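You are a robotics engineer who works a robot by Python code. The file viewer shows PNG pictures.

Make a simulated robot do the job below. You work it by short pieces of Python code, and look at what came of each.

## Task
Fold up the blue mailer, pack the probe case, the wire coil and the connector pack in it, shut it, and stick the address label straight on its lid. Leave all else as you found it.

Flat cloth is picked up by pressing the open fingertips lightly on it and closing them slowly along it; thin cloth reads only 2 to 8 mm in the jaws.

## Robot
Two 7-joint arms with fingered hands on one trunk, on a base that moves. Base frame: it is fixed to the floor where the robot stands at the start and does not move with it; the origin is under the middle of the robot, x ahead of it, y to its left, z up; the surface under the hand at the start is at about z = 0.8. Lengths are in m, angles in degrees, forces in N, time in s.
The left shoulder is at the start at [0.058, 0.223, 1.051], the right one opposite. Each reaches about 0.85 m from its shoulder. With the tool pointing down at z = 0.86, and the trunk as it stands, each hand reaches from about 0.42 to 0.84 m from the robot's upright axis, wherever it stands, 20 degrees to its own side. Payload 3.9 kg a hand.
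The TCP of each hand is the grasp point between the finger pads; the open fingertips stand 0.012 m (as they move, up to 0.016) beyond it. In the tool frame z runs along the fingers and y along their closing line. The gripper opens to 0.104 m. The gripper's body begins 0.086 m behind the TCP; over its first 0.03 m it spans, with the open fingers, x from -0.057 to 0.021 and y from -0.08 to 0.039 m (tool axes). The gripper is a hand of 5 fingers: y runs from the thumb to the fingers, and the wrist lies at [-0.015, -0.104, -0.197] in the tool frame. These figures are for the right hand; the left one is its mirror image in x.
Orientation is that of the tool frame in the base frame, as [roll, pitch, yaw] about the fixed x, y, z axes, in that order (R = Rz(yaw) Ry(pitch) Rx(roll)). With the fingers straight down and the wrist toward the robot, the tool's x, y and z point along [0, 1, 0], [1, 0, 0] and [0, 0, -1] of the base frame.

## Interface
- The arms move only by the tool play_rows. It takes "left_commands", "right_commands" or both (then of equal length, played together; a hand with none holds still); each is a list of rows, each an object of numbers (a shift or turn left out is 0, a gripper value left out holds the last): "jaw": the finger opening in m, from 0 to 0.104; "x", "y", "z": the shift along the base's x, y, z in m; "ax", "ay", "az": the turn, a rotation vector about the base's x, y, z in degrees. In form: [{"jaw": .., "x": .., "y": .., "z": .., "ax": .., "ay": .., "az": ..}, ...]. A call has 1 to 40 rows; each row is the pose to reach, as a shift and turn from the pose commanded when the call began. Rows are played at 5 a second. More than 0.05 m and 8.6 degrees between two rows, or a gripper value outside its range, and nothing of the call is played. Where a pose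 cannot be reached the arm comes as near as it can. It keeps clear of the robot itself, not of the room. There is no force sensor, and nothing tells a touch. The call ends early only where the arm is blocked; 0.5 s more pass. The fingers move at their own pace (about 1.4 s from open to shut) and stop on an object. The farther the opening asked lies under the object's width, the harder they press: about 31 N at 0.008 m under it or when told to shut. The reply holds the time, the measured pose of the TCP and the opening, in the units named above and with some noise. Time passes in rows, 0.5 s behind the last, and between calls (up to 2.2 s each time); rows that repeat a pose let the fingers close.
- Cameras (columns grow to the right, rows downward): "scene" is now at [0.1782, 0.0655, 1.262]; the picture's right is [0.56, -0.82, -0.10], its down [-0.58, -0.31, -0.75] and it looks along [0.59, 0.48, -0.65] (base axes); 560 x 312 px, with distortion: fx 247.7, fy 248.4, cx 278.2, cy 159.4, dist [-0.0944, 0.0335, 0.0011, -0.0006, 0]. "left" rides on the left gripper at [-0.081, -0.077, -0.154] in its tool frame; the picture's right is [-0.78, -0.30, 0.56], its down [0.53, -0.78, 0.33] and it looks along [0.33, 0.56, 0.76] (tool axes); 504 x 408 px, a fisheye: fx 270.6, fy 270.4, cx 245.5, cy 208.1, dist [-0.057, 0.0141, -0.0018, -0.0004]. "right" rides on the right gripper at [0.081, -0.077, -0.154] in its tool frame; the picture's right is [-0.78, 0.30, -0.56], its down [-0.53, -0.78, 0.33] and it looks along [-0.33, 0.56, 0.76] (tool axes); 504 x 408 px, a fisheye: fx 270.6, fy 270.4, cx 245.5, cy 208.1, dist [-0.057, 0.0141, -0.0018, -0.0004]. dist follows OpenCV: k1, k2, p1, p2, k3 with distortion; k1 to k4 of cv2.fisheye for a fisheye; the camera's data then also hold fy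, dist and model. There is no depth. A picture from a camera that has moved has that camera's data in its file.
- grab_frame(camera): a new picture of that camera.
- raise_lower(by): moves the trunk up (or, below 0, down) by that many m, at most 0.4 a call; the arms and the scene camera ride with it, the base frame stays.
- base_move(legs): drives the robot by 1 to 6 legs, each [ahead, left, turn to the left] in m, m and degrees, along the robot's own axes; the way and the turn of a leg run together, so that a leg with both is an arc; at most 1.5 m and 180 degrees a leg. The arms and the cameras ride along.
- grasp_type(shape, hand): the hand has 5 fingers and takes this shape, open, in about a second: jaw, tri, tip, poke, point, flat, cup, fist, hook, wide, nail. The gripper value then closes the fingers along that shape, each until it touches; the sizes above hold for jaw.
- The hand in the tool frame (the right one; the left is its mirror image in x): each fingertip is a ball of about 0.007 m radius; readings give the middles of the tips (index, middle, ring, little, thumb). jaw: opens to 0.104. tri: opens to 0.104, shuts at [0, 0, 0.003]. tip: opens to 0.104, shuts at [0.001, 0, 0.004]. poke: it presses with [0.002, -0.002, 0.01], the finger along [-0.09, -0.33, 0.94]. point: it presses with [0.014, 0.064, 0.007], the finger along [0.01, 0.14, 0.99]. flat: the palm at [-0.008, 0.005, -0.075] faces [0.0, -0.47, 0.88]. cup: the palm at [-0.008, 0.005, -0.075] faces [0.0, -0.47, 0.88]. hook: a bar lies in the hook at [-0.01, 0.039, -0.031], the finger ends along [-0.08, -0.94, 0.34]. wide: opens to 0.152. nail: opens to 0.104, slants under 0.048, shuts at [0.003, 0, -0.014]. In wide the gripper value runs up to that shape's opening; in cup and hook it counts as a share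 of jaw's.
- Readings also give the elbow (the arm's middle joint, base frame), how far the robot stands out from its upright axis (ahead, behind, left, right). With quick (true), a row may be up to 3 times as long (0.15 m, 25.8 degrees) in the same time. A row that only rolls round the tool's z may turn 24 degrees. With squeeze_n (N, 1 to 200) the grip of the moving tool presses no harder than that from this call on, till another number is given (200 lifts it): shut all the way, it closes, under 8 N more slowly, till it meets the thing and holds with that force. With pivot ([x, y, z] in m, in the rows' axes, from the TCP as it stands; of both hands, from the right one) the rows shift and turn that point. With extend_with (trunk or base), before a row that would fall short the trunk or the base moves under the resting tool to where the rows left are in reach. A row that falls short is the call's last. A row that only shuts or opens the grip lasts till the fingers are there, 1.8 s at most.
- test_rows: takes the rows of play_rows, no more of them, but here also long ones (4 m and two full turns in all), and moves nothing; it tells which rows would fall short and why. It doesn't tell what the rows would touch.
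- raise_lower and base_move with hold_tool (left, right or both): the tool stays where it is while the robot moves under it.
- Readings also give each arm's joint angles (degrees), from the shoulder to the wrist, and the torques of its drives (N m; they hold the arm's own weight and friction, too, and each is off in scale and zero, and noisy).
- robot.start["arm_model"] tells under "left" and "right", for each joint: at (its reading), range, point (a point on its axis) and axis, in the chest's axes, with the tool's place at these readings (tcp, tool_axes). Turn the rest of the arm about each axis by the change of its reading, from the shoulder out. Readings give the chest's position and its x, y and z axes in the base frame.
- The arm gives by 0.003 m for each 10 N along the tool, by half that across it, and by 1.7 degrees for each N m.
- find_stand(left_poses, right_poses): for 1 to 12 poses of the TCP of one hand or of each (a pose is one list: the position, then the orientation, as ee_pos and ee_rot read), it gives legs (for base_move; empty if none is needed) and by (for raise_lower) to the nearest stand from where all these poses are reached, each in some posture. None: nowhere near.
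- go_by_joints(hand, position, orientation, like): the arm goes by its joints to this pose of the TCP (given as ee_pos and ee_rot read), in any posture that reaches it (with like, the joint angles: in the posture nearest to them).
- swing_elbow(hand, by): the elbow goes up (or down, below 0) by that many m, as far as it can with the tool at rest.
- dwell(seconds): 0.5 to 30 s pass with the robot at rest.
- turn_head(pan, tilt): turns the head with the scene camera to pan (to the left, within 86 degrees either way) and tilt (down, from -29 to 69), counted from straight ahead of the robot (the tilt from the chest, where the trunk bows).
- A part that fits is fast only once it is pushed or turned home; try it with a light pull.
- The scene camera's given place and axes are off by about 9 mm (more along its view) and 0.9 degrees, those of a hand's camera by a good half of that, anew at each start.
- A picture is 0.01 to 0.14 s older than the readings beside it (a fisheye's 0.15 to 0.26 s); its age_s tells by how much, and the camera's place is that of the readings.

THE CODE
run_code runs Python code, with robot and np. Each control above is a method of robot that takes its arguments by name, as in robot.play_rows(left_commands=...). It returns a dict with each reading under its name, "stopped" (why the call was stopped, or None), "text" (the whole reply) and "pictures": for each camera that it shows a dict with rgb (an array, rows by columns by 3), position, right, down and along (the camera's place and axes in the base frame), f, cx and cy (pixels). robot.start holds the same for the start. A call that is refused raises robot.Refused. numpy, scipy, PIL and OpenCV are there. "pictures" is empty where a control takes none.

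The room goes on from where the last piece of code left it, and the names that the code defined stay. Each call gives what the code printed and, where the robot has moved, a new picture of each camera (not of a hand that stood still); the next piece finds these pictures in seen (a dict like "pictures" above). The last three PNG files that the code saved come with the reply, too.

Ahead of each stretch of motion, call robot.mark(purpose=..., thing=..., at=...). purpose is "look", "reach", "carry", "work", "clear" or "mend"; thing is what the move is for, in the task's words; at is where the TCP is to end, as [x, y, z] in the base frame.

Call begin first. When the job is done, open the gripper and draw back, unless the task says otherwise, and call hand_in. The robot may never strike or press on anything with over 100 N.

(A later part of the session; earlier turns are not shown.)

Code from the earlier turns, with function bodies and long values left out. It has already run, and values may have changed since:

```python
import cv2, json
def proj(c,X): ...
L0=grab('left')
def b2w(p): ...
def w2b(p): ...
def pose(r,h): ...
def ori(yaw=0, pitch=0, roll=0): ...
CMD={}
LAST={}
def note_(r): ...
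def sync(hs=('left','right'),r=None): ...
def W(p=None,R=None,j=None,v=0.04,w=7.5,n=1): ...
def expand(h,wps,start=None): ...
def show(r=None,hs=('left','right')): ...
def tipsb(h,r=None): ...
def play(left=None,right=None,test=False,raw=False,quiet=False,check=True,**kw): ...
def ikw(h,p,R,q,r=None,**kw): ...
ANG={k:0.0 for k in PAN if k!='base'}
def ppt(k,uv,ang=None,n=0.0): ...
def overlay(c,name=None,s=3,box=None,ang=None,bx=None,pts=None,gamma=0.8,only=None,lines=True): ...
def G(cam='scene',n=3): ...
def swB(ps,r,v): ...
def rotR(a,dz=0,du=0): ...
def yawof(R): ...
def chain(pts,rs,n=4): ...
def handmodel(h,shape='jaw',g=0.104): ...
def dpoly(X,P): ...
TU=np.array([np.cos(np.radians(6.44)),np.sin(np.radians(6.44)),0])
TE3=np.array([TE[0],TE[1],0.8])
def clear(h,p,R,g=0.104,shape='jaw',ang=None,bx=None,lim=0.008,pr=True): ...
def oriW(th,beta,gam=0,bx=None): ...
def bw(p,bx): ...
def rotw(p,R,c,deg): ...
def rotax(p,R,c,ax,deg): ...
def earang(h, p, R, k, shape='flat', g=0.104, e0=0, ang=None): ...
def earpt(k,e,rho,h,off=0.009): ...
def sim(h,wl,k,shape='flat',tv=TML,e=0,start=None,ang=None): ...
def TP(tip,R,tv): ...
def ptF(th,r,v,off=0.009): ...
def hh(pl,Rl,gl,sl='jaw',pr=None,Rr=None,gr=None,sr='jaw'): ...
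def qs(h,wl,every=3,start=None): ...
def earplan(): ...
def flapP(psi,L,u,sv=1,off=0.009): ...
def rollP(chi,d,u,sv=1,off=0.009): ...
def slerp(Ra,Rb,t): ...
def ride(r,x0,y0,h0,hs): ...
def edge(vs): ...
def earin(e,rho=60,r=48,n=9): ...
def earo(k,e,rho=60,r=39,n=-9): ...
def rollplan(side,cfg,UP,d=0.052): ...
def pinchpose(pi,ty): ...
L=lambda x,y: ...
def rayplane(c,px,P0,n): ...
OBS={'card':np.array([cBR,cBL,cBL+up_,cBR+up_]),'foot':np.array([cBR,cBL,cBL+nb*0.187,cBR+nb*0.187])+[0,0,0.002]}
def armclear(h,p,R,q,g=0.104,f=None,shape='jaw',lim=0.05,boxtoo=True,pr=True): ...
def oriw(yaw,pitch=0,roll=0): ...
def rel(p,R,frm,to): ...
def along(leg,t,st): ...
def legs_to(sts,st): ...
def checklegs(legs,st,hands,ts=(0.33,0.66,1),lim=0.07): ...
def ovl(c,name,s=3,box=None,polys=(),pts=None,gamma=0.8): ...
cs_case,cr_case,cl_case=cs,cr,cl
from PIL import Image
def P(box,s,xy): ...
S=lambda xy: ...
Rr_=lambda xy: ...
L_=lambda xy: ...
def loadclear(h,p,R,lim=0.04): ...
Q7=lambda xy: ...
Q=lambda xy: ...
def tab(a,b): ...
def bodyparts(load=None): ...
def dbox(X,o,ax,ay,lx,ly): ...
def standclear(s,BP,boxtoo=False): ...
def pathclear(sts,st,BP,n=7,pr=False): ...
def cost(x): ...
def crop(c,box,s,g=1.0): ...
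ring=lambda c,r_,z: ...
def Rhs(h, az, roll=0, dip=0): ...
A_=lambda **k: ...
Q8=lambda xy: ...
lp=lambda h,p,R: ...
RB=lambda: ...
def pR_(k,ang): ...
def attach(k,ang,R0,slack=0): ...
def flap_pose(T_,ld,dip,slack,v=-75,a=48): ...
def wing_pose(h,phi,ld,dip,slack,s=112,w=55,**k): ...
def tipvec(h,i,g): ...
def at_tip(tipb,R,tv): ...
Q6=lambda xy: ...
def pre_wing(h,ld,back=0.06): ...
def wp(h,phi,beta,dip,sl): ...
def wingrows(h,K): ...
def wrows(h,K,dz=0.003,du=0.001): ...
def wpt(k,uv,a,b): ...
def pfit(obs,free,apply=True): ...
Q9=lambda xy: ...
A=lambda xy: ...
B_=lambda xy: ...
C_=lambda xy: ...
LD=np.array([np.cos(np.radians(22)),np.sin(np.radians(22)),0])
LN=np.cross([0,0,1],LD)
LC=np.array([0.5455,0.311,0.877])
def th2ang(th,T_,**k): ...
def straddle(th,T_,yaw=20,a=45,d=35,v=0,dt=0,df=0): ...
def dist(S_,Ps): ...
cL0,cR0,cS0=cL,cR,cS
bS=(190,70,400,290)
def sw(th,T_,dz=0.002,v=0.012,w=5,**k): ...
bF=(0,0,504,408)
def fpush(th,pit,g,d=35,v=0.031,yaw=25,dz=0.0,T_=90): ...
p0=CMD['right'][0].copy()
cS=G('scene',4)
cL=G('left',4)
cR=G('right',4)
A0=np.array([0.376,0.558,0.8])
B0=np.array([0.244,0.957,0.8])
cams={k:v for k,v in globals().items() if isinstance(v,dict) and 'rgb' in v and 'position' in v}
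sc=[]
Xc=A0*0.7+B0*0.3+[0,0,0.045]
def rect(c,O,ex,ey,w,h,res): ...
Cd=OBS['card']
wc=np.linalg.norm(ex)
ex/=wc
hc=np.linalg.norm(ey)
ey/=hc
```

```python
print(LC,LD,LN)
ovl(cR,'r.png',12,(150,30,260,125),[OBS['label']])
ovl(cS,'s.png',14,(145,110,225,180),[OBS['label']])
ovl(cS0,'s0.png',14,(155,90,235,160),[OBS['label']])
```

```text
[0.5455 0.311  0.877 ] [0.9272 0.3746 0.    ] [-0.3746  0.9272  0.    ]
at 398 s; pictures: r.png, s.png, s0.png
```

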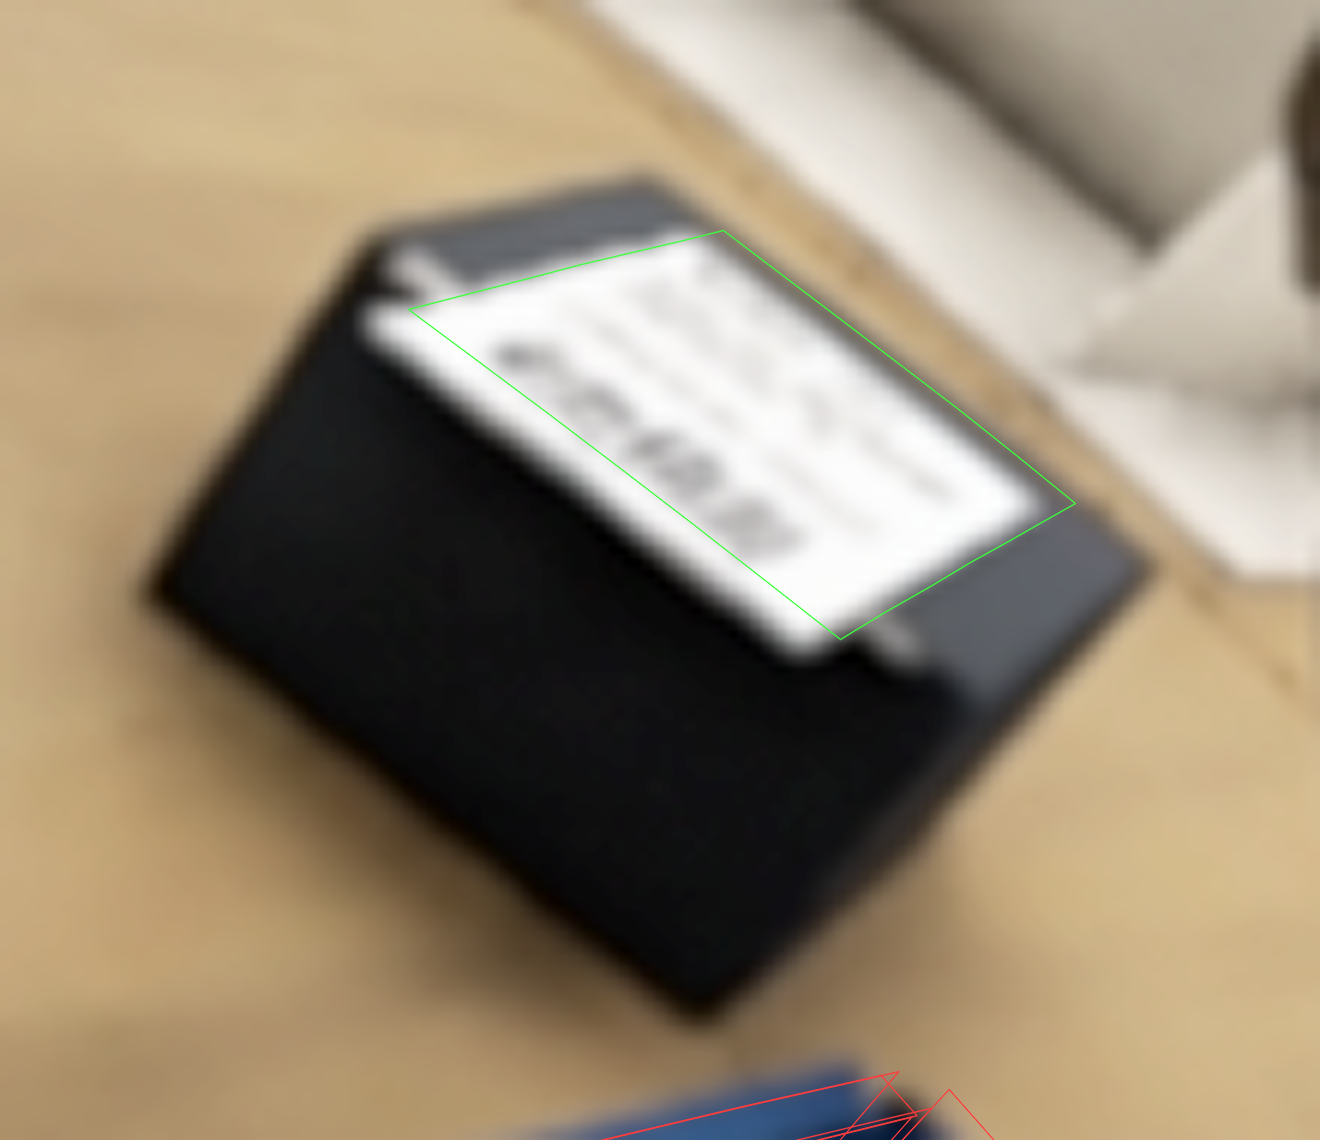

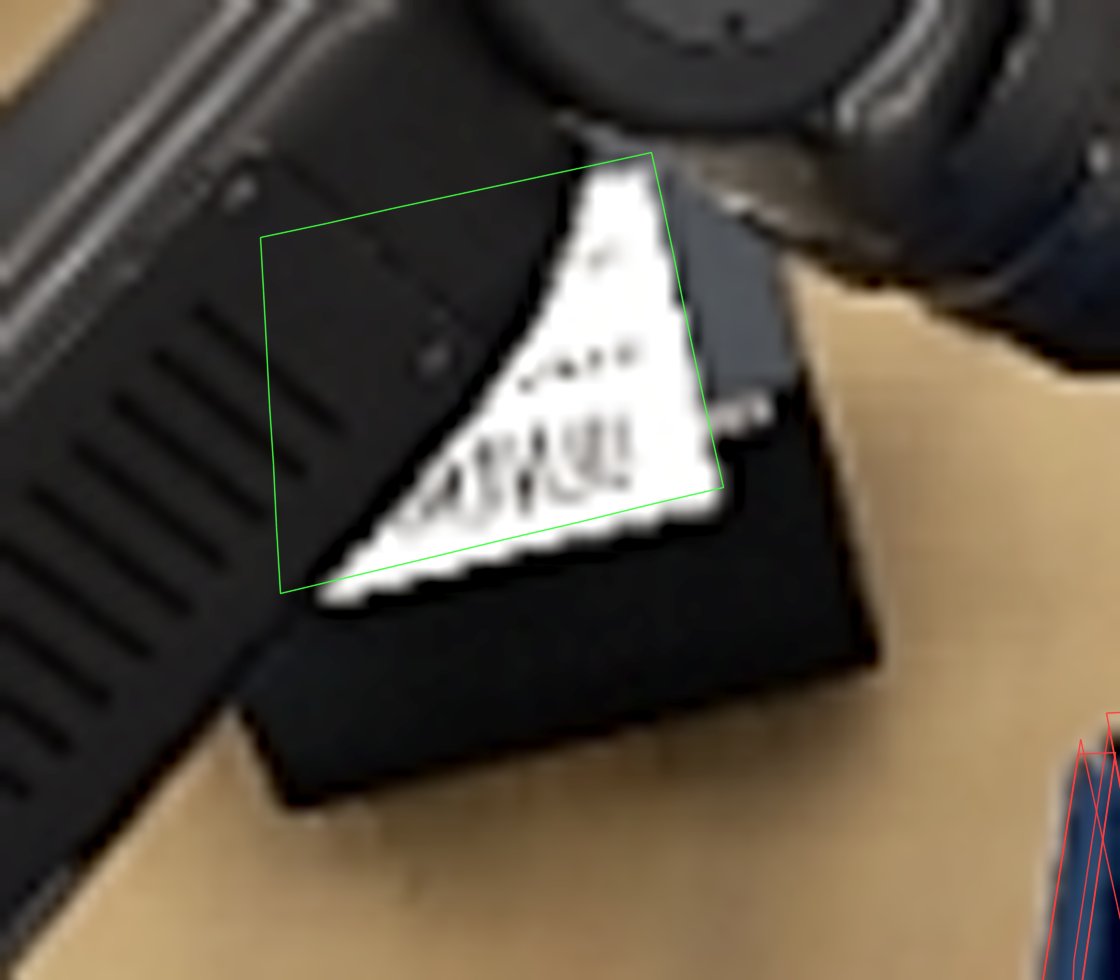

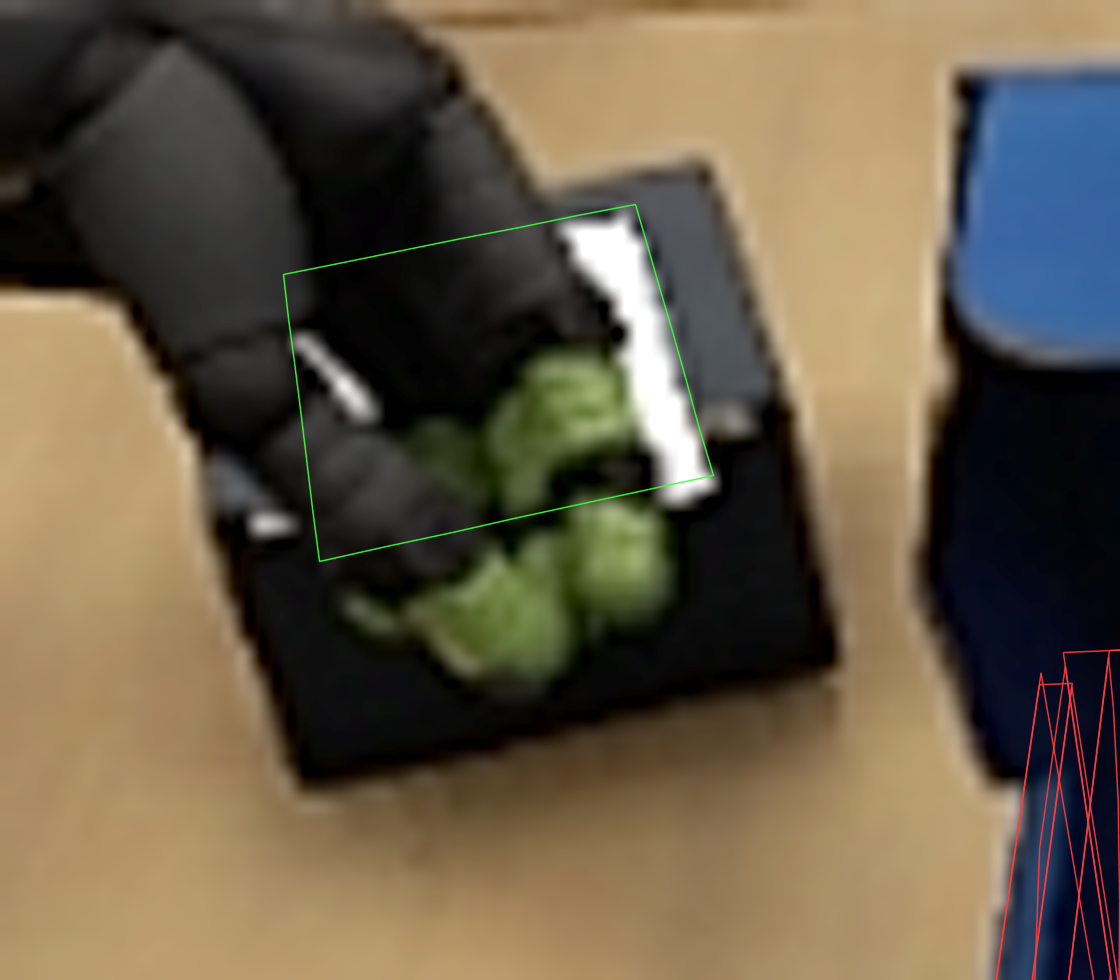

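```python
ANG.update(B=89,lid=92,T=86,wL=88,wR=88)
obs=[(cS,P(bS,6,(181,929)),'lid',(320,119)),(cR,P(bF,2.5,(320,398)),'lid',(320,119)),(cR,P(bF,2.5,(781,924)),'lid',(320,-119)),(cL,P(bF,2.5,(1184,742)),'lid',(320,-119)),
(cS,P(bS,6,(186,1074)),'base',(-82,131)),(cR,P(bF,2.5,(237,503)),'base',(-82,131)),(cR,P(bF,2.5,(655,968)),'base',(-82,-131)),(cS,P(bS,6,(150,968)),'F',(-159,127.5)),
(cR,P(bF,2.5,(273,394)),'F',(-159,127.5)),(cR,P(bF,2.5,(781,963)),'F',(-159,-127.5)),
(cL,P(bF,2.5,(358,886)),'B',(160,127.5)),(cL,P(bF,2.5,(970,418)),'B',(160,-127.5)),(cS,P(bS,6,(205,557)),'B',(160,127.5)),(cS,P(bS,6,(868,522)),'B',(160,-127.5))]
pfit(obs,['x','y','yaw','lid','B','F'])
print('theta',180-ANG['B']-ANG['lid'],'ridge',(ppt('lid',(320,0))*1000).round(1),'hinge',(ppt('lid',(160,0))*1000).round(1))
LC=LC-0.005*LD+0.002*LN
for rl in (12,-12):
    R=oriw(22,55,rl); print(rl,'wrist',(w2b(LC+R@[0.015,-0.104,-0.197])*1000).round(),'cam',(w2b(LC+R@[-0.081,-0.077,-0.154])*1000).round())
print(LAST['left_elbow'],LAST['right_elbow'],LAST['chest position'],LAST['trunk travel left (down, up)'])
```

```text
pfit {'lid': 92.7, 'B': 87.9, 'F': 84.2} [0.417  0.0608 0.8   ] 4.54 res [-0.0, -0.6, 1.2, 0.8, 0.1, -0.4, -0.2, -0.2, -0.6, -0.2, 0.6, 0.6, -0.2, 0.1, -0.6, 0.2, 0.8, -0.6, 0.6, 1.3, -1.0, 1.1, 0.1, 0.8, -0.5, 0.4, 0.0, 0.6]
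theta -0.6261701096780712 ridge [-74.7   0.   76.9] hinge [85.3  0.  78.7]
12 wrist [-59. 149. 104.] cam [29. 87. 91.]
-12 wrist [-79. 228. 101.] cam [-16. 140. 110.]
[0.214, 0.3849, 0.9426] [0.2199, -0.3221, 1.0176] [-0.0723, 0.0536, 1.0615] [-0.176, 0.215]
at 398 s; pictures: none, as the robot has not moved
```

```python
OBS['label']=np.array([LC+0.0385*LN,LC-0.0385*LN,LC-0.0385*LN+0.116*LD,LC+0.0385*LN+0.116*LD])
def tabclear(Ps):
    S=chain([Ps[3],Ps[5]],[0.058,0.045],20); X=S[:,:3]
    du=np.maximum(0,-(X-TE3)@TU); dz=np.maximum(0,np.maximum(X[:,2]-0.8,0.765-X[:,2])); return round(float((np.hypot(du,dz)-S[:,3]).min()),3)
Rg=oriw(22,52,-15); pg=LC+0.010*LD+[0,0,0.003]
Rp=ori(0,52,-15); pp=b2w((-0.043,-0.019,0.095))
for nm,p,R in (('grasp',pg,Rg),('pre',pg-0.055*LD+[0,0,0.015],Rg),('place',pp,Rp),('placehi',pp+[0,0,0.1],Rp)):
    print(nm); clear('left',p,R,0.02,lim=0.03)
    for q0 in ([40,5,-15,120,0,-60,60],[50,20,-40,120,0,-60,60],[65,35,-65,120,30,-60,60]):
        q,e,a,Ps=ikw('left',p,R,q0,it=100); print('  ',q.round(),round(e,4),'elbow',Ps[3].round(3),'wrist',Ps[5].round(3),'table',tabclear(Ps))
wlL=[W(b2w((0.13,0.05,0.115)),CMD['left'][1],0.008,v=0.03),W(b2w((0.115,0.16,0.175)),slerp(CMD['left'][1],Rg,0.45),0.016),W(pg-0.06*LD+[0,0,0.06],Rg,0.026)]
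q=np.array(LAST['left_joint angles'])
for i,(p,R,j) in enumerate(expand('left',wlL)):
    print(i,(w2b(p)*1000).round(),end=' '); q=armclear('left',p,R,q,j,lim=0.04)
r=play(left=wlL+[W(pg)],test=True)
```

```text
grasp
   cam-oL:29 cam-sL:29
   [ 35.  33. -26. 111. -24. -51.  67.] 0.0 elbow [0.093 0.45  0.8  ] wrist [0.329 0.296 0.913] table 0.003
   [ 36.  34. -28. 111. -24. -51.  68.] 0.0 elbow [0.094 0.454 0.804] wrist [0.329 0.296 0.913] table 0.004
   [ 37.  35. -30. 111. -25. -52.  71.] 0.0 elbow [0.096 0.463 0.812] wrist [0.329 0.296 0.913] table 0.007
pre
   
   [ 31.  33. -26. 123. -25. -59.  64.] 0.0 elbow [0.072 0.45  0.79 ] wrist [0.278 0.276 0.928] table 0.025
   [ 31.  33. -27. 123. -25. -59.  65.] 0.0 elbow [0.073 0.454 0.793] wrist [0.278 0.276 0.928] table 0.025
   [ 32.  35. -29. 123. -25. -60.  67.] 0.0 elbow [0.075 0.462 0.801] wrist [0.278 0.276 0.928] table 0.027
place
   index-lid:22 middle-lid:18 ring-lid:18 little-lid:25 thumb-F:3 thumb-lid:-6 thumb-T:-1
   [ 32.  10. -58. 131. -45. -73.  57.] 0.0 elbow [0.088 0.319 0.747] wrist [0.16  0.087 0.928] table 0.07
   [ 32.  10. -58. 131. -45. -73.  57.] 0.0 elbow [0.088 0.319 0.747] wrist [0.16  0.087 0.928] table 0.07
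   [ 32.  10. -58. 131. -45. -73.  57.] 0.0 elbow [0.088 0.319 0.747] wrist [0.16  0.087 0.928] table 0.07
placehi
   
   [ 42.  -3. -50. 136. -35. -86.  39.] 0.0 elbow [0.14  0.25  0.773] wrist [0.16  0.087 1.028] table 0.037
   [ 44.  -1. -52. 136. -34. -88.  42.] 0.0 elbow [0.154 0.263 0.781] wrist [0.16  0.087 1.028] table 0.022
   [ 48.   2. -54. 136. -33. -90.  46.] 0.0 elbow [0.169 0.278 0.792] wrist [0.16  0.087 1.028] table 0.005
0 [120.  40.  92.] left [ 88.  27. -64.  70.  89. -68.  35.] e0.000 elbow [0.26 0.41 0.99] {'index': ('B', 0.037), 'middle': ('B', 0.038), 'thumb': ('lid', 0.021)}
1 [130.  50. 115.] left [ 92.  26. -64.  66.  91. -70.  33.] e0.000 elbow [0.26 0.41 1.01] {}
2 [127.  72. 127.] left [ 91.  32. -64.  76.  85. -67.  39.] e0.000 elbow [0.24 0.44 1.01] {}
3 [124.  94. 139.] left [ 91.  37. -63.  85.  79. -66.  45.] e0.000 elbow [0.23 0.47 1.01] {}
4 [121. 116. 151.] left [ 90.  42. -62.  93.  71. -65.  51.] e0.000 elbow [0.21 0.49 1.01] {}
5 [118. 138. 163.] left [ 89.  46. -60.  99.  64. -65.  56.] e0.000 elbow [0.2  0.5  1.01] {}
6 [115. 160. 175.] left [ 87.  49. -58. 105.  56. -65.  60.] e0.000 elbow [0.18 0.52 1.  ] {}
7 [112. 171. 169.] left [ 82.  51. -55. 112.  45. -66.  65.] e0.000 elbow [0.17 0.52 0.99] {}
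8 [108. 182. 163.] left [ 75.  51. -52. 117.  33. -68.  69.] e0.000 elbow [0.16 0.53 0.97] {}
9 [105. 192. 157.] left [ 67.  50. -47. 121.  21. -70.  70.] e0.000 elbow [0.15 0.52 0.94] {}
10 [102. 203. 152.] left [ 58.  47. -41. 124.   8. -71.  69.] e0.000 elbow [0.14 0.51 0.9 ] {}
11 [ 98. 214. 146.] left [ 46.  41. -33. 126.  -5. -70.  64.] e0.000 elbow [0.12 0.49 0.85] {}
12 [ 95. 225. 140.] left [ 37.  35. -27. 126. -18. -66.  61.] e0.000 elbow [0.1  0.46 0.81] {}
16 rows: every row is in reach
left fingertips at the last pose, as now bent (base frame): [[0.559, 0.31, 0.887], [0.556, 0.327, 0.884], [0.55, 0.343, 0.884], [0.539, 0.356, 0.891], [0.545, 0.311, 0.87]]
at 398 s; pictures: scene
```

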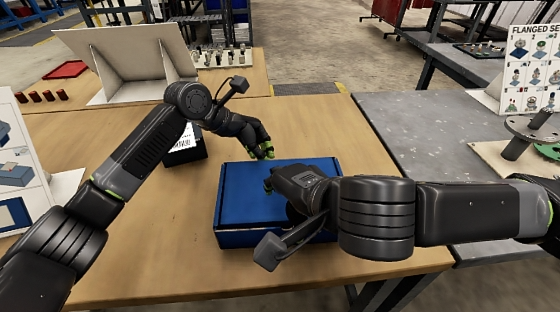

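```python
print(tipsb('left')[4]); clear('left',*pose(LAST,'left'),0.006,lim=0.02)
robot.mark(purpose='clear',thing='blue mailer',at=[float(x) for x in pose(LAST,'left')[0]+[0,0,0.08]])
r=note_(robot.raise_lower(by=0.08)); print(r['stopped'],r['chest position'],r['chest axes'],r['head pan, tilt']); sync(); show(r,['left','right'])
cS=G('scene',4); cL=G('left',4); cR=G('right',4)
ovl(cS,'s.png',3,None,[OBS['label']]); ovl(cR,'r.png',2.5,None,[OBS['label']])
for nm,p,R in (('grasp',pg,Rg),('place',pp,Rp),('placehi',pp+[0,0,0.1],Rp)):
    q,e,a,Ps=ikw('left',p,R,[40,5,-15,120,0,-60,60],it=100); print(nm,q.round(),round(e,4),'elbow',Ps[3].round(3),'table',tabclear(Ps))
```

```text
[0.1002 0.0302 0.0686]
   thumb-B:6 thumb-lid:6
None [-0.0958, 0.052, 1.1455] [[0.9946, 0.0157, -0.1025], [-0.0158, 0.9999, 0.0], [0.1025, 0.0016, 0.9947]] [-0.1, 30.1]
left box [111.   30.4 147.6] err mm [0. 0. 0.] deg [0. 0. 0.] w 0.0055 q [67.3, 10.7, -29.5, 63.7, 58.7, -83.7, 25.6] tq [19.08, 0.49, 3.09, 5.65, 0.35, 0.59, -0.03]
right box [-71.7   3.5 178.8] err mm [0. 0. 0.] deg [0. 0. 0.] w 0.0837 q [65.0, 25.0, -56.9, 127.9, 33.8, -91.7, 50.0] tq [13.77, -0.28, 4.58, 2.73, -0.56, 0.78, 0.17]
grasp [ 26.  28. -28.  97. -40. -39.  80.] 0.0 elbow [0.058 0.425 0.867] table 0.043
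place [ 21.  15. -59. 119. -54. -61.  73.] 0.0 elbow [0.035 0.345 0.828] table 0.108
placehi [ 31.  10. -57. 129. -40. -74.  58.] 0.0 elbow [0.093 0.322 0.848] table 0.084
at 400 s; pictures: scene, right, left, s.png, r.png
```

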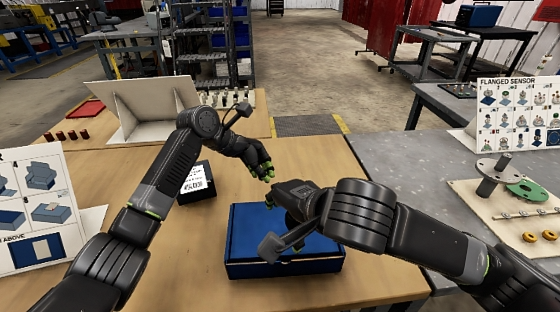

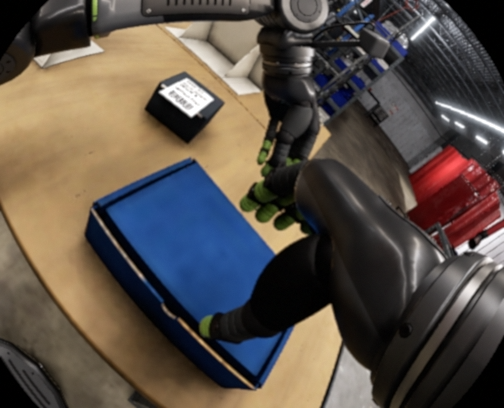

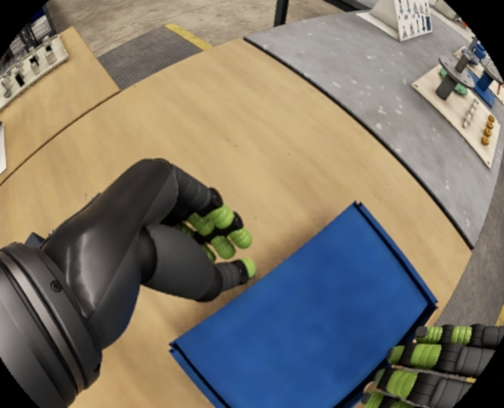

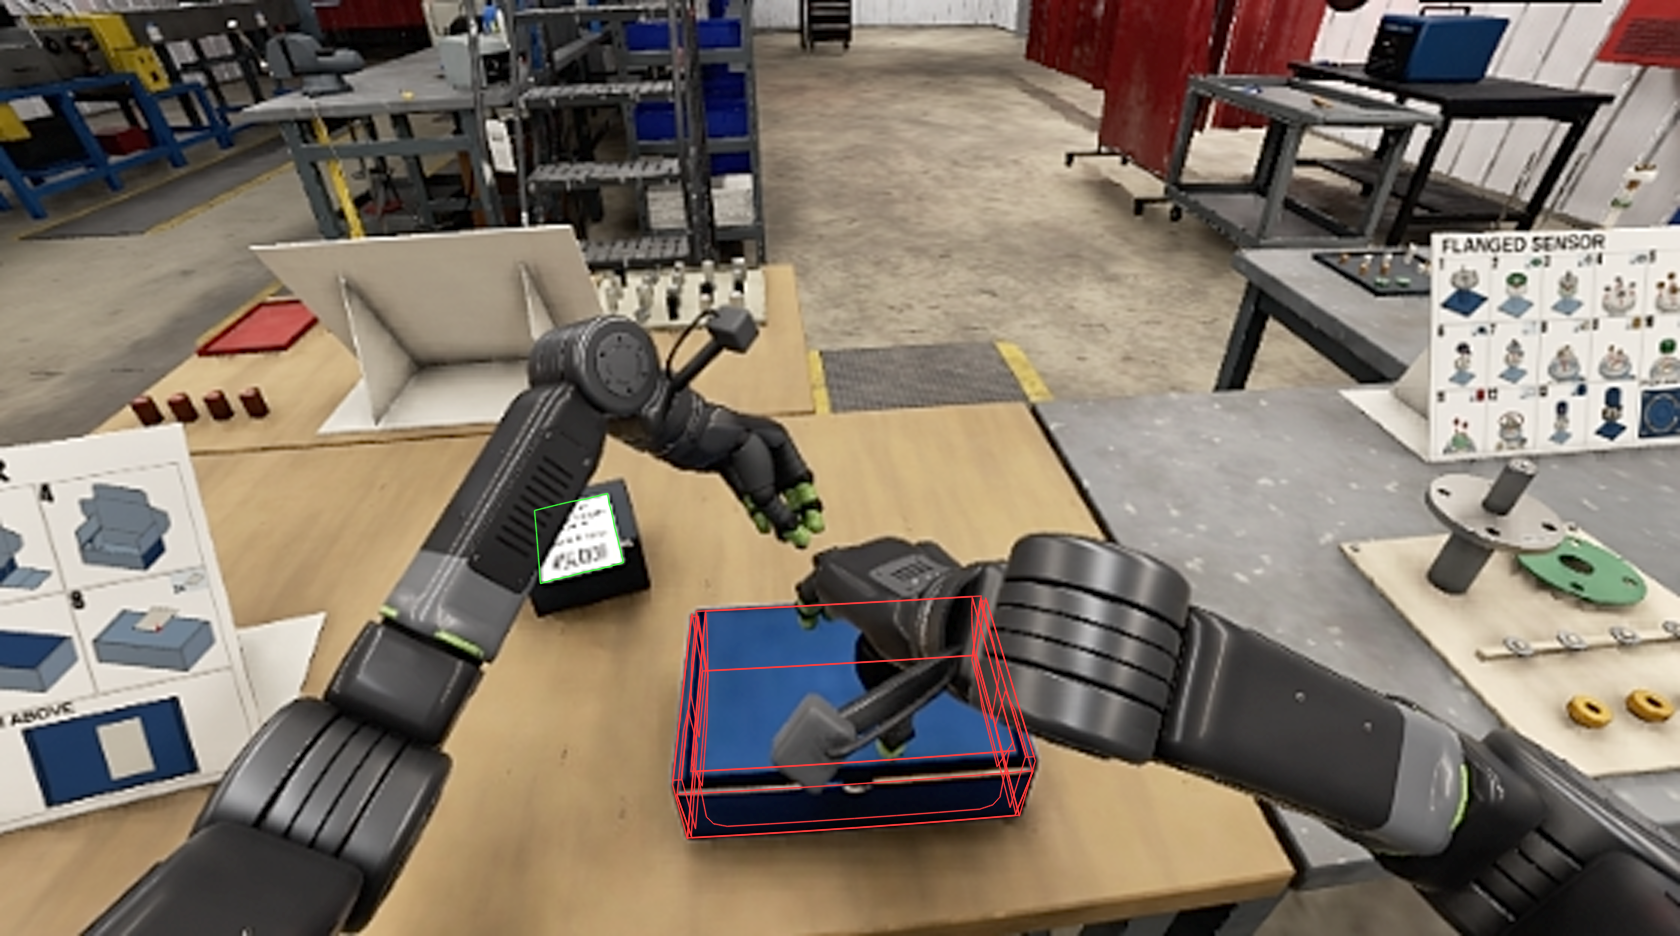

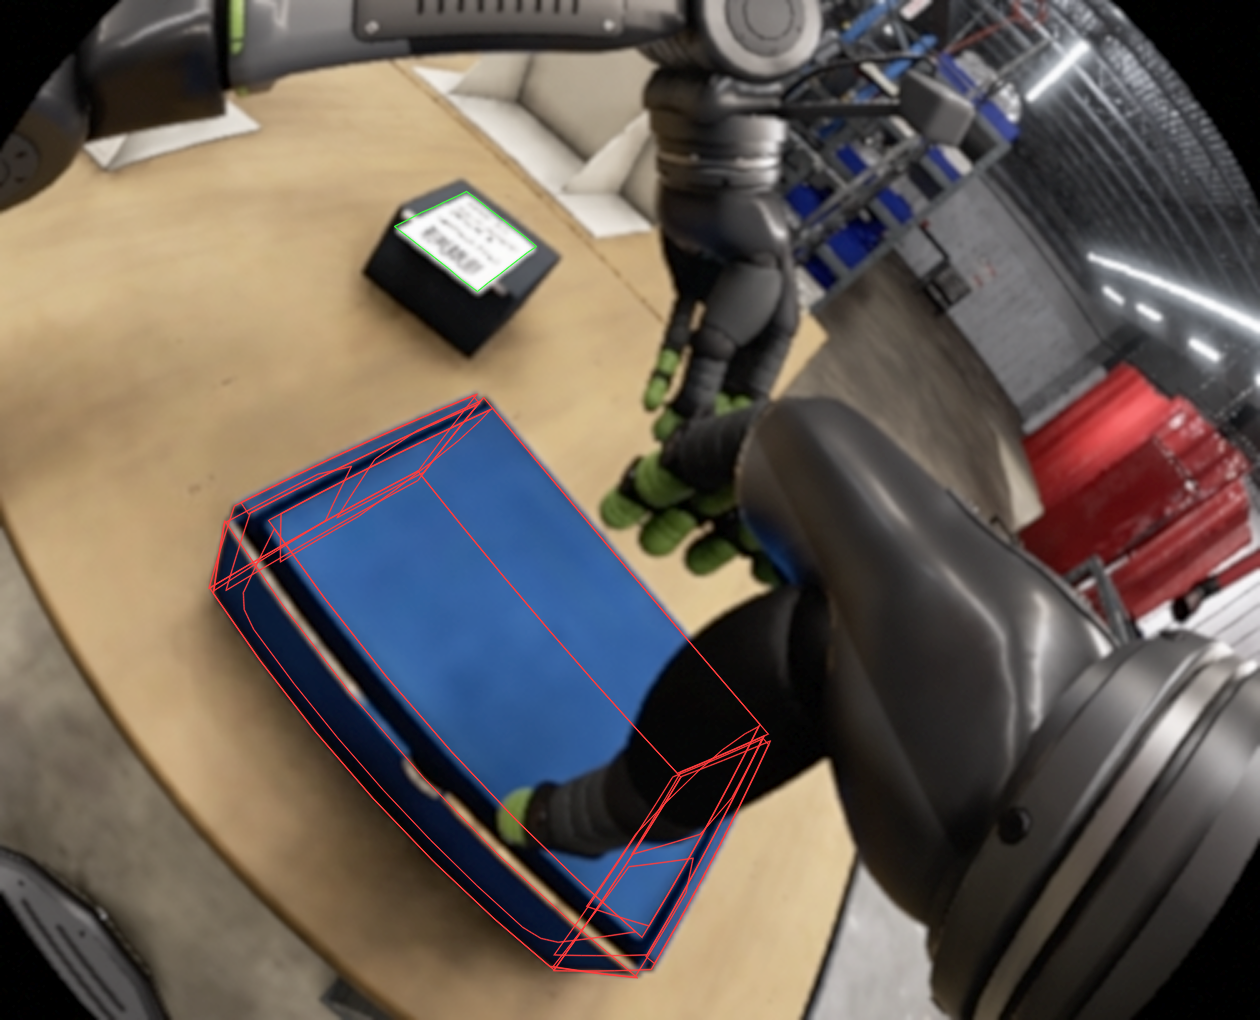

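```python
Rpr=ori(70,-2,0)
for pb in ((0.02,-0.14,0.17),(0.045,-0.019,0.09),(-0.045,-0.019,0.09)):
    q,e,a,Ps=ikw('right',b2w(pb),Rpr,LAST['right_joint angles'],it=100); print(pb,q.round(),round(e,4),Ps[3].round(2),hh(pp,Rp,0.0,'jaw',b2w(pb),Rpr,0.03))
wlL=[W(b2w((0.11,0.15,0.17)),slerp(CMD['left'][1],Rg,0.5),0.016),W(pg-0.055*LD+[0,0,0.03],Rg,0.026)]
wlR=[W(b2w((0.02,-0.14,0.17)),Rpr,0.03,n=len(expand('left',wlL)))]
q=np.array(LAST['left_joint angles']); eR=expand('right',wlR)
for i,(p,R,j) in enumerate(expand('left',wlL)):
    print(i,(w2b(p)*1000).round(),hh(p,R,j,'jaw',*eR[i]),end=' '); q=armclear('left',p,R,q,j,lim=0.04)
r=play(left=wlL,right=wlR,test=True)
```

```text
(0.02, -0.14, 0.17) [ 86.  40. -69.  85.  99. -74. -31.] 0.0 [ 0.21 -0.36  1.1 ] 0.108
(0.045, -0.019, 0.09) [ 79.  23. -72.  76.  87. -66. -26.] 0.0 [ 0.25 -0.27  1.05] 0.058
(-0.045, -0.019, 0.09) [ 78.  33. -75. 101.  82. -64.  -9.] 0.0 [ 0.22 -0.33  1.05] -0.012
0 [111.  50. 151.] 0.111 left [ 78.  28. -63.  74.  80. -63.  38.] e0.000 elbow [0.22 0.42 1.06] {}
1 [111.  70. 155.] 0.116 left [ 78.  33. -64.  82.  73. -60.  44.] e0.000 elbow [0.21 0.45 1.06] {}
2 [111.  90. 159.] 0.125 left [ 76.  37. -63.  89.  65. -59.  50.] e0.000 elbow [0.2  0.46 1.06] {}
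3 [110. 110. 163.] 0.132 left [ 73.  41. -61.  95.  56. -58.  55.] e0.000 elbow [0.18 0.48 1.05] {}
4 [110. 130. 166.] 0.142 left [ 70.  43. -58. 100.  47. -59.  59.] e0.000 elbow [0.17 0.49 1.04] {}
5 [110. 150. 170.] 0.156 left [ 65.  45. -55. 105.  38. -59.  63.] e0.000 elbow [0.15 0.5  1.03] {}
6 [108. 163. 160.] 0.161 left [ 58.  45. -51. 109.  26. -60.  66.] e0.000 elbow [0.14 0.5  1.  ] {}
7 [107. 175. 150.] 0.17 left [ 50.  44. -46. 112.  14. -60.  67.] e0.000 elbow [0.12 0.5  0.97] {}
8 [105. 188. 140.] 0.18 left [ 41.  41. -40. 114.   2. -59.  68.] e0.000 elbow [0.1  0.49 0.94] {}
9 [103. 201. 130.] 0.194 left [ 33.  38. -35. 114. -10. -56.  68.] e0.000 elbow [0.08 0.47 0.91] {}
10 [101. 213. 120.] 0.21 left [ 27.  34. -32. 113. -23. -53.  70.] e0.000 elbow [0.05 0.45 0.88] {}
11 [100. 226. 110.] 0.229 left [ 22.  31. -30. 111. -37. -49.  76.] e0.000 elbow [0.04 0.44 0.87] {}
12 rows: every row is in reach
left fingertips at the last pose, as now bent (base frame): [[0.508, 0.29, 0.917], [0.505, 0.306, 0.915], [0.499, 0.323, 0.915], [0.488, 0.336, 0.922], [0.494, 0.291, 0.9]]
right fingertips at the last pose, as now bent (base frame): [[0.455, -0.027, 0.965], [0.471, -0.032, 0.965], [0.487, -0.035, 0.968], [0.502, -0.039, 0.984], [0.434, -0.126, 0.97]]
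at 400 s; pictures: scene
```

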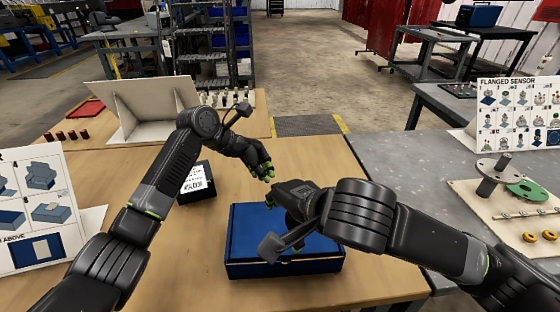

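```python
robot.mark(purpose='reach',thing='address label',at=[float(x) for x in pg])
r=play(left=wlL,right=wlR)
print(LAST['left_elbow'])
cS=G('scene',4); cL=G('left',4); cR=G('right',4)
ovl(cS,'s.png',3,None,[OBS['label']]); ovl(cR,'r.png',2.5,None,[OBS['label']]); ovl(cL,'l.png',2.5,None,[OBS['label']])
```

```text
rows 12 t 403.6
left box [ 97.9 225.3 110.9] err mm [-1.8 -0.9  0.9] deg [-0.2 -0.2 -0.2] w 0.0243 q [16.7, 19.7, -17.7, 110.1, -35.8, -40.0, 61.9] tq [9.49, 3.73, 2.83, 7.0, -0.5, 0.67, -0.15]
right box [  19.2 -140.2  170.7] err mm [-0.8 -0.2  0.7] deg [-0.   0.2  0.1] w 0.0289 q [74.1, 34.4, -49.1, 84.6, 87.0, -85.5, -31.4] tq [17.11, 1.87, 5.03, 2.22, 0.42, 0.78, 0.08]
[-0.017, 0.3833, 0.842]
at 404 s; pictures: scene, right, left, s.png, r.png, l.png
```

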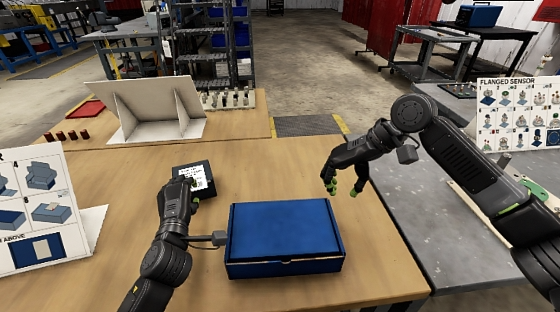

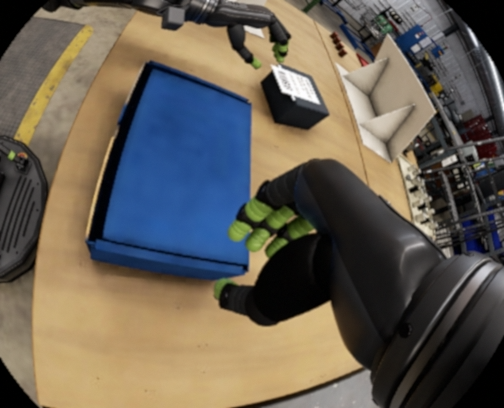

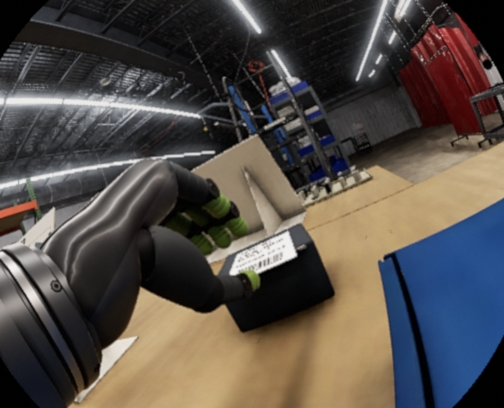

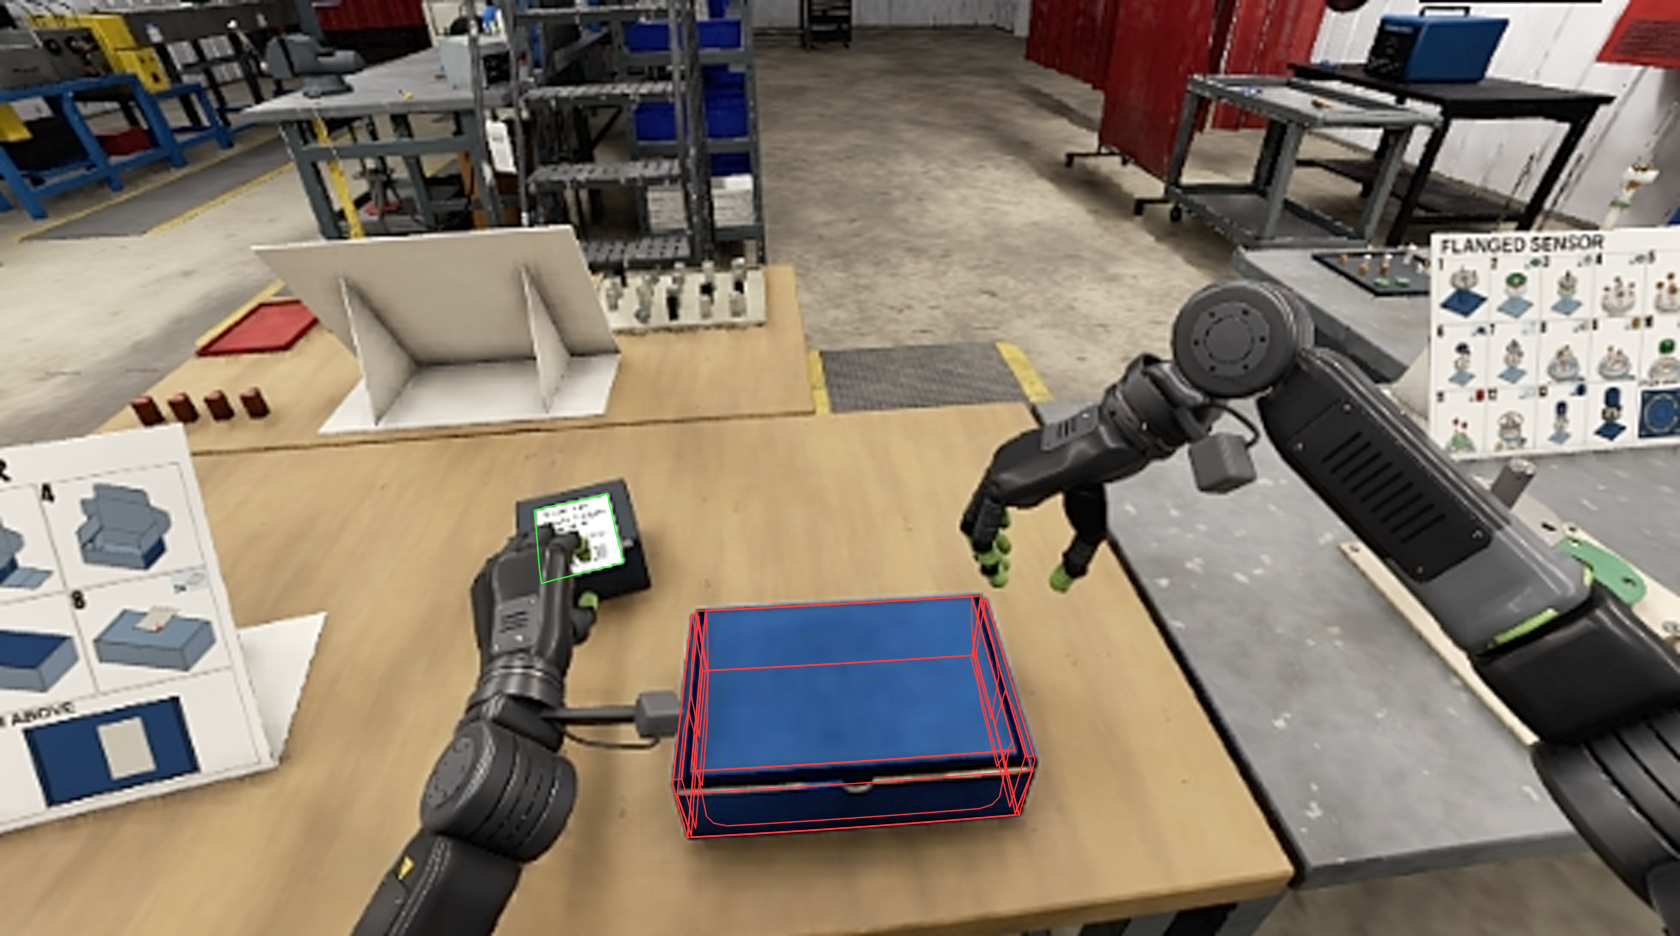

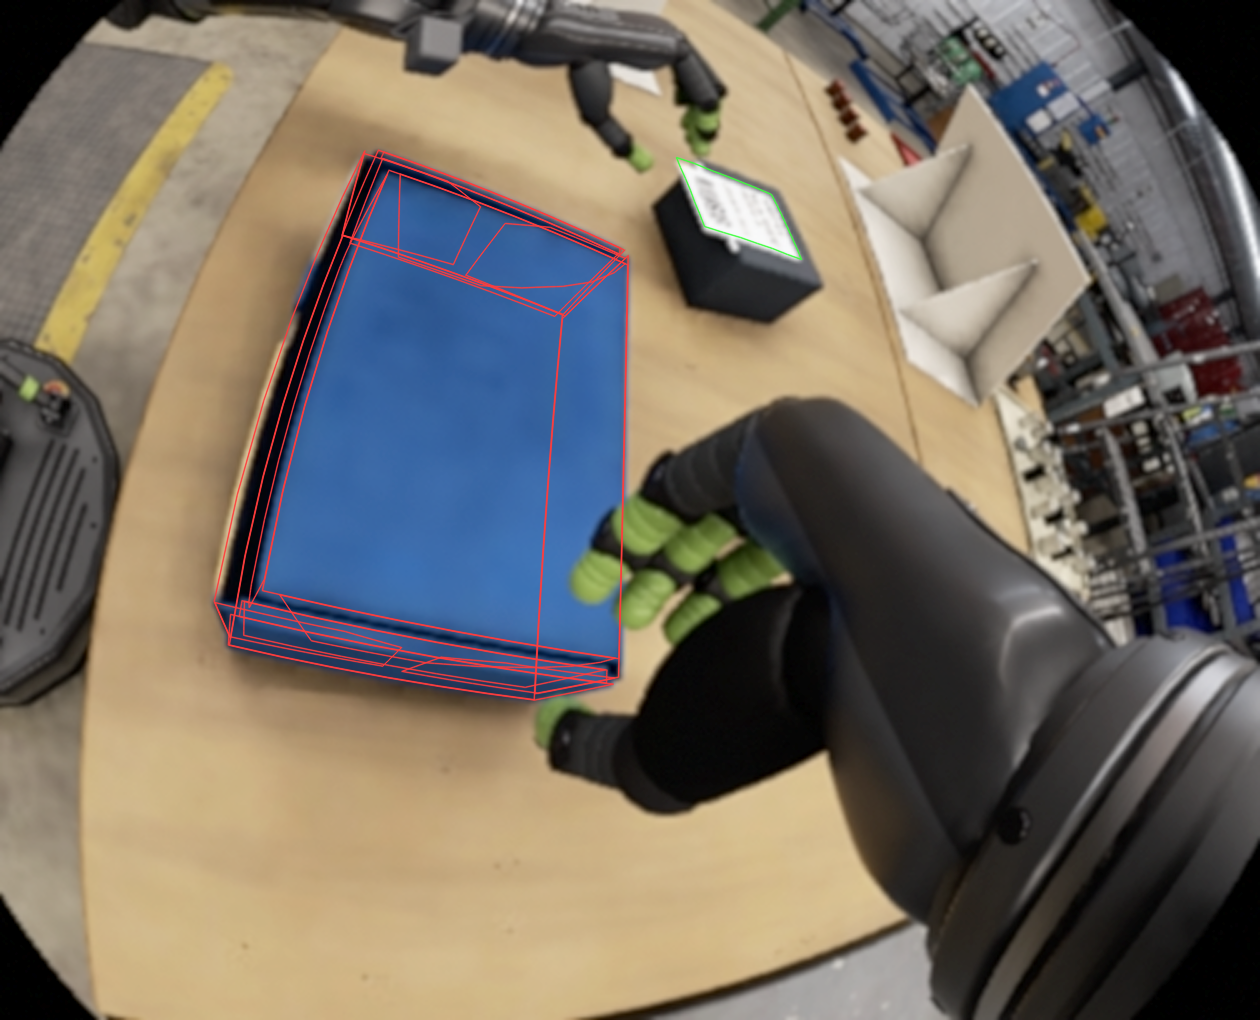

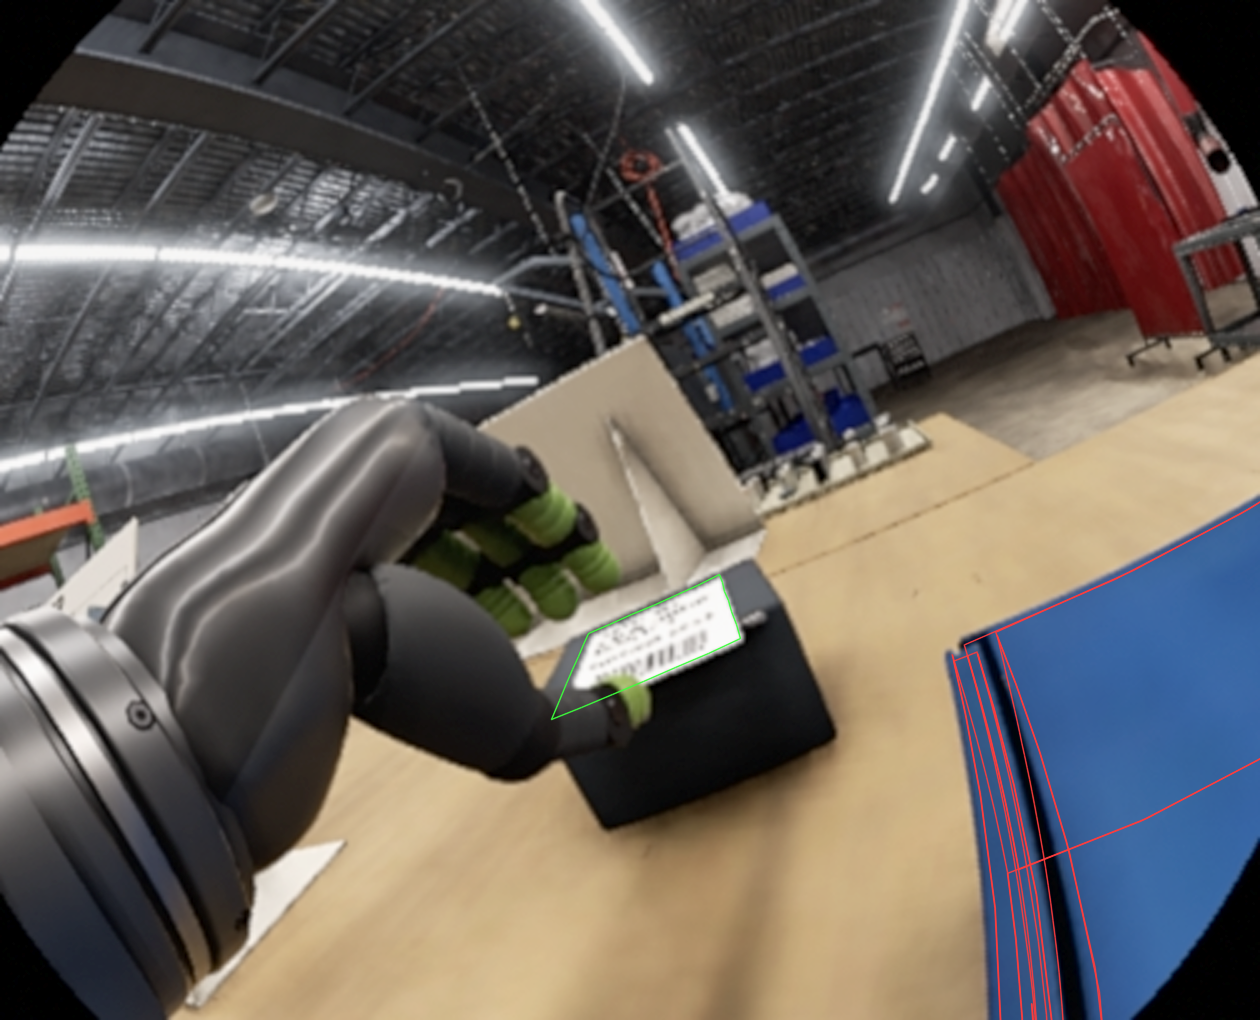

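```python
bl=(200,210,350,345); br=(245,45,340,140); bs=(160,150,230,215)
ovl(cL,'l.png',9,bl,[OBS['label']],gamma=0.55); ovl(cR,'r.png',13,br,[OBS['label']],gamma=0.55); ovl(cS,'s.png',16,bs,[OBS['label']],gamma=0.55)
```

```text
at 404 s; pictures: l.png, r.png, s.png
```

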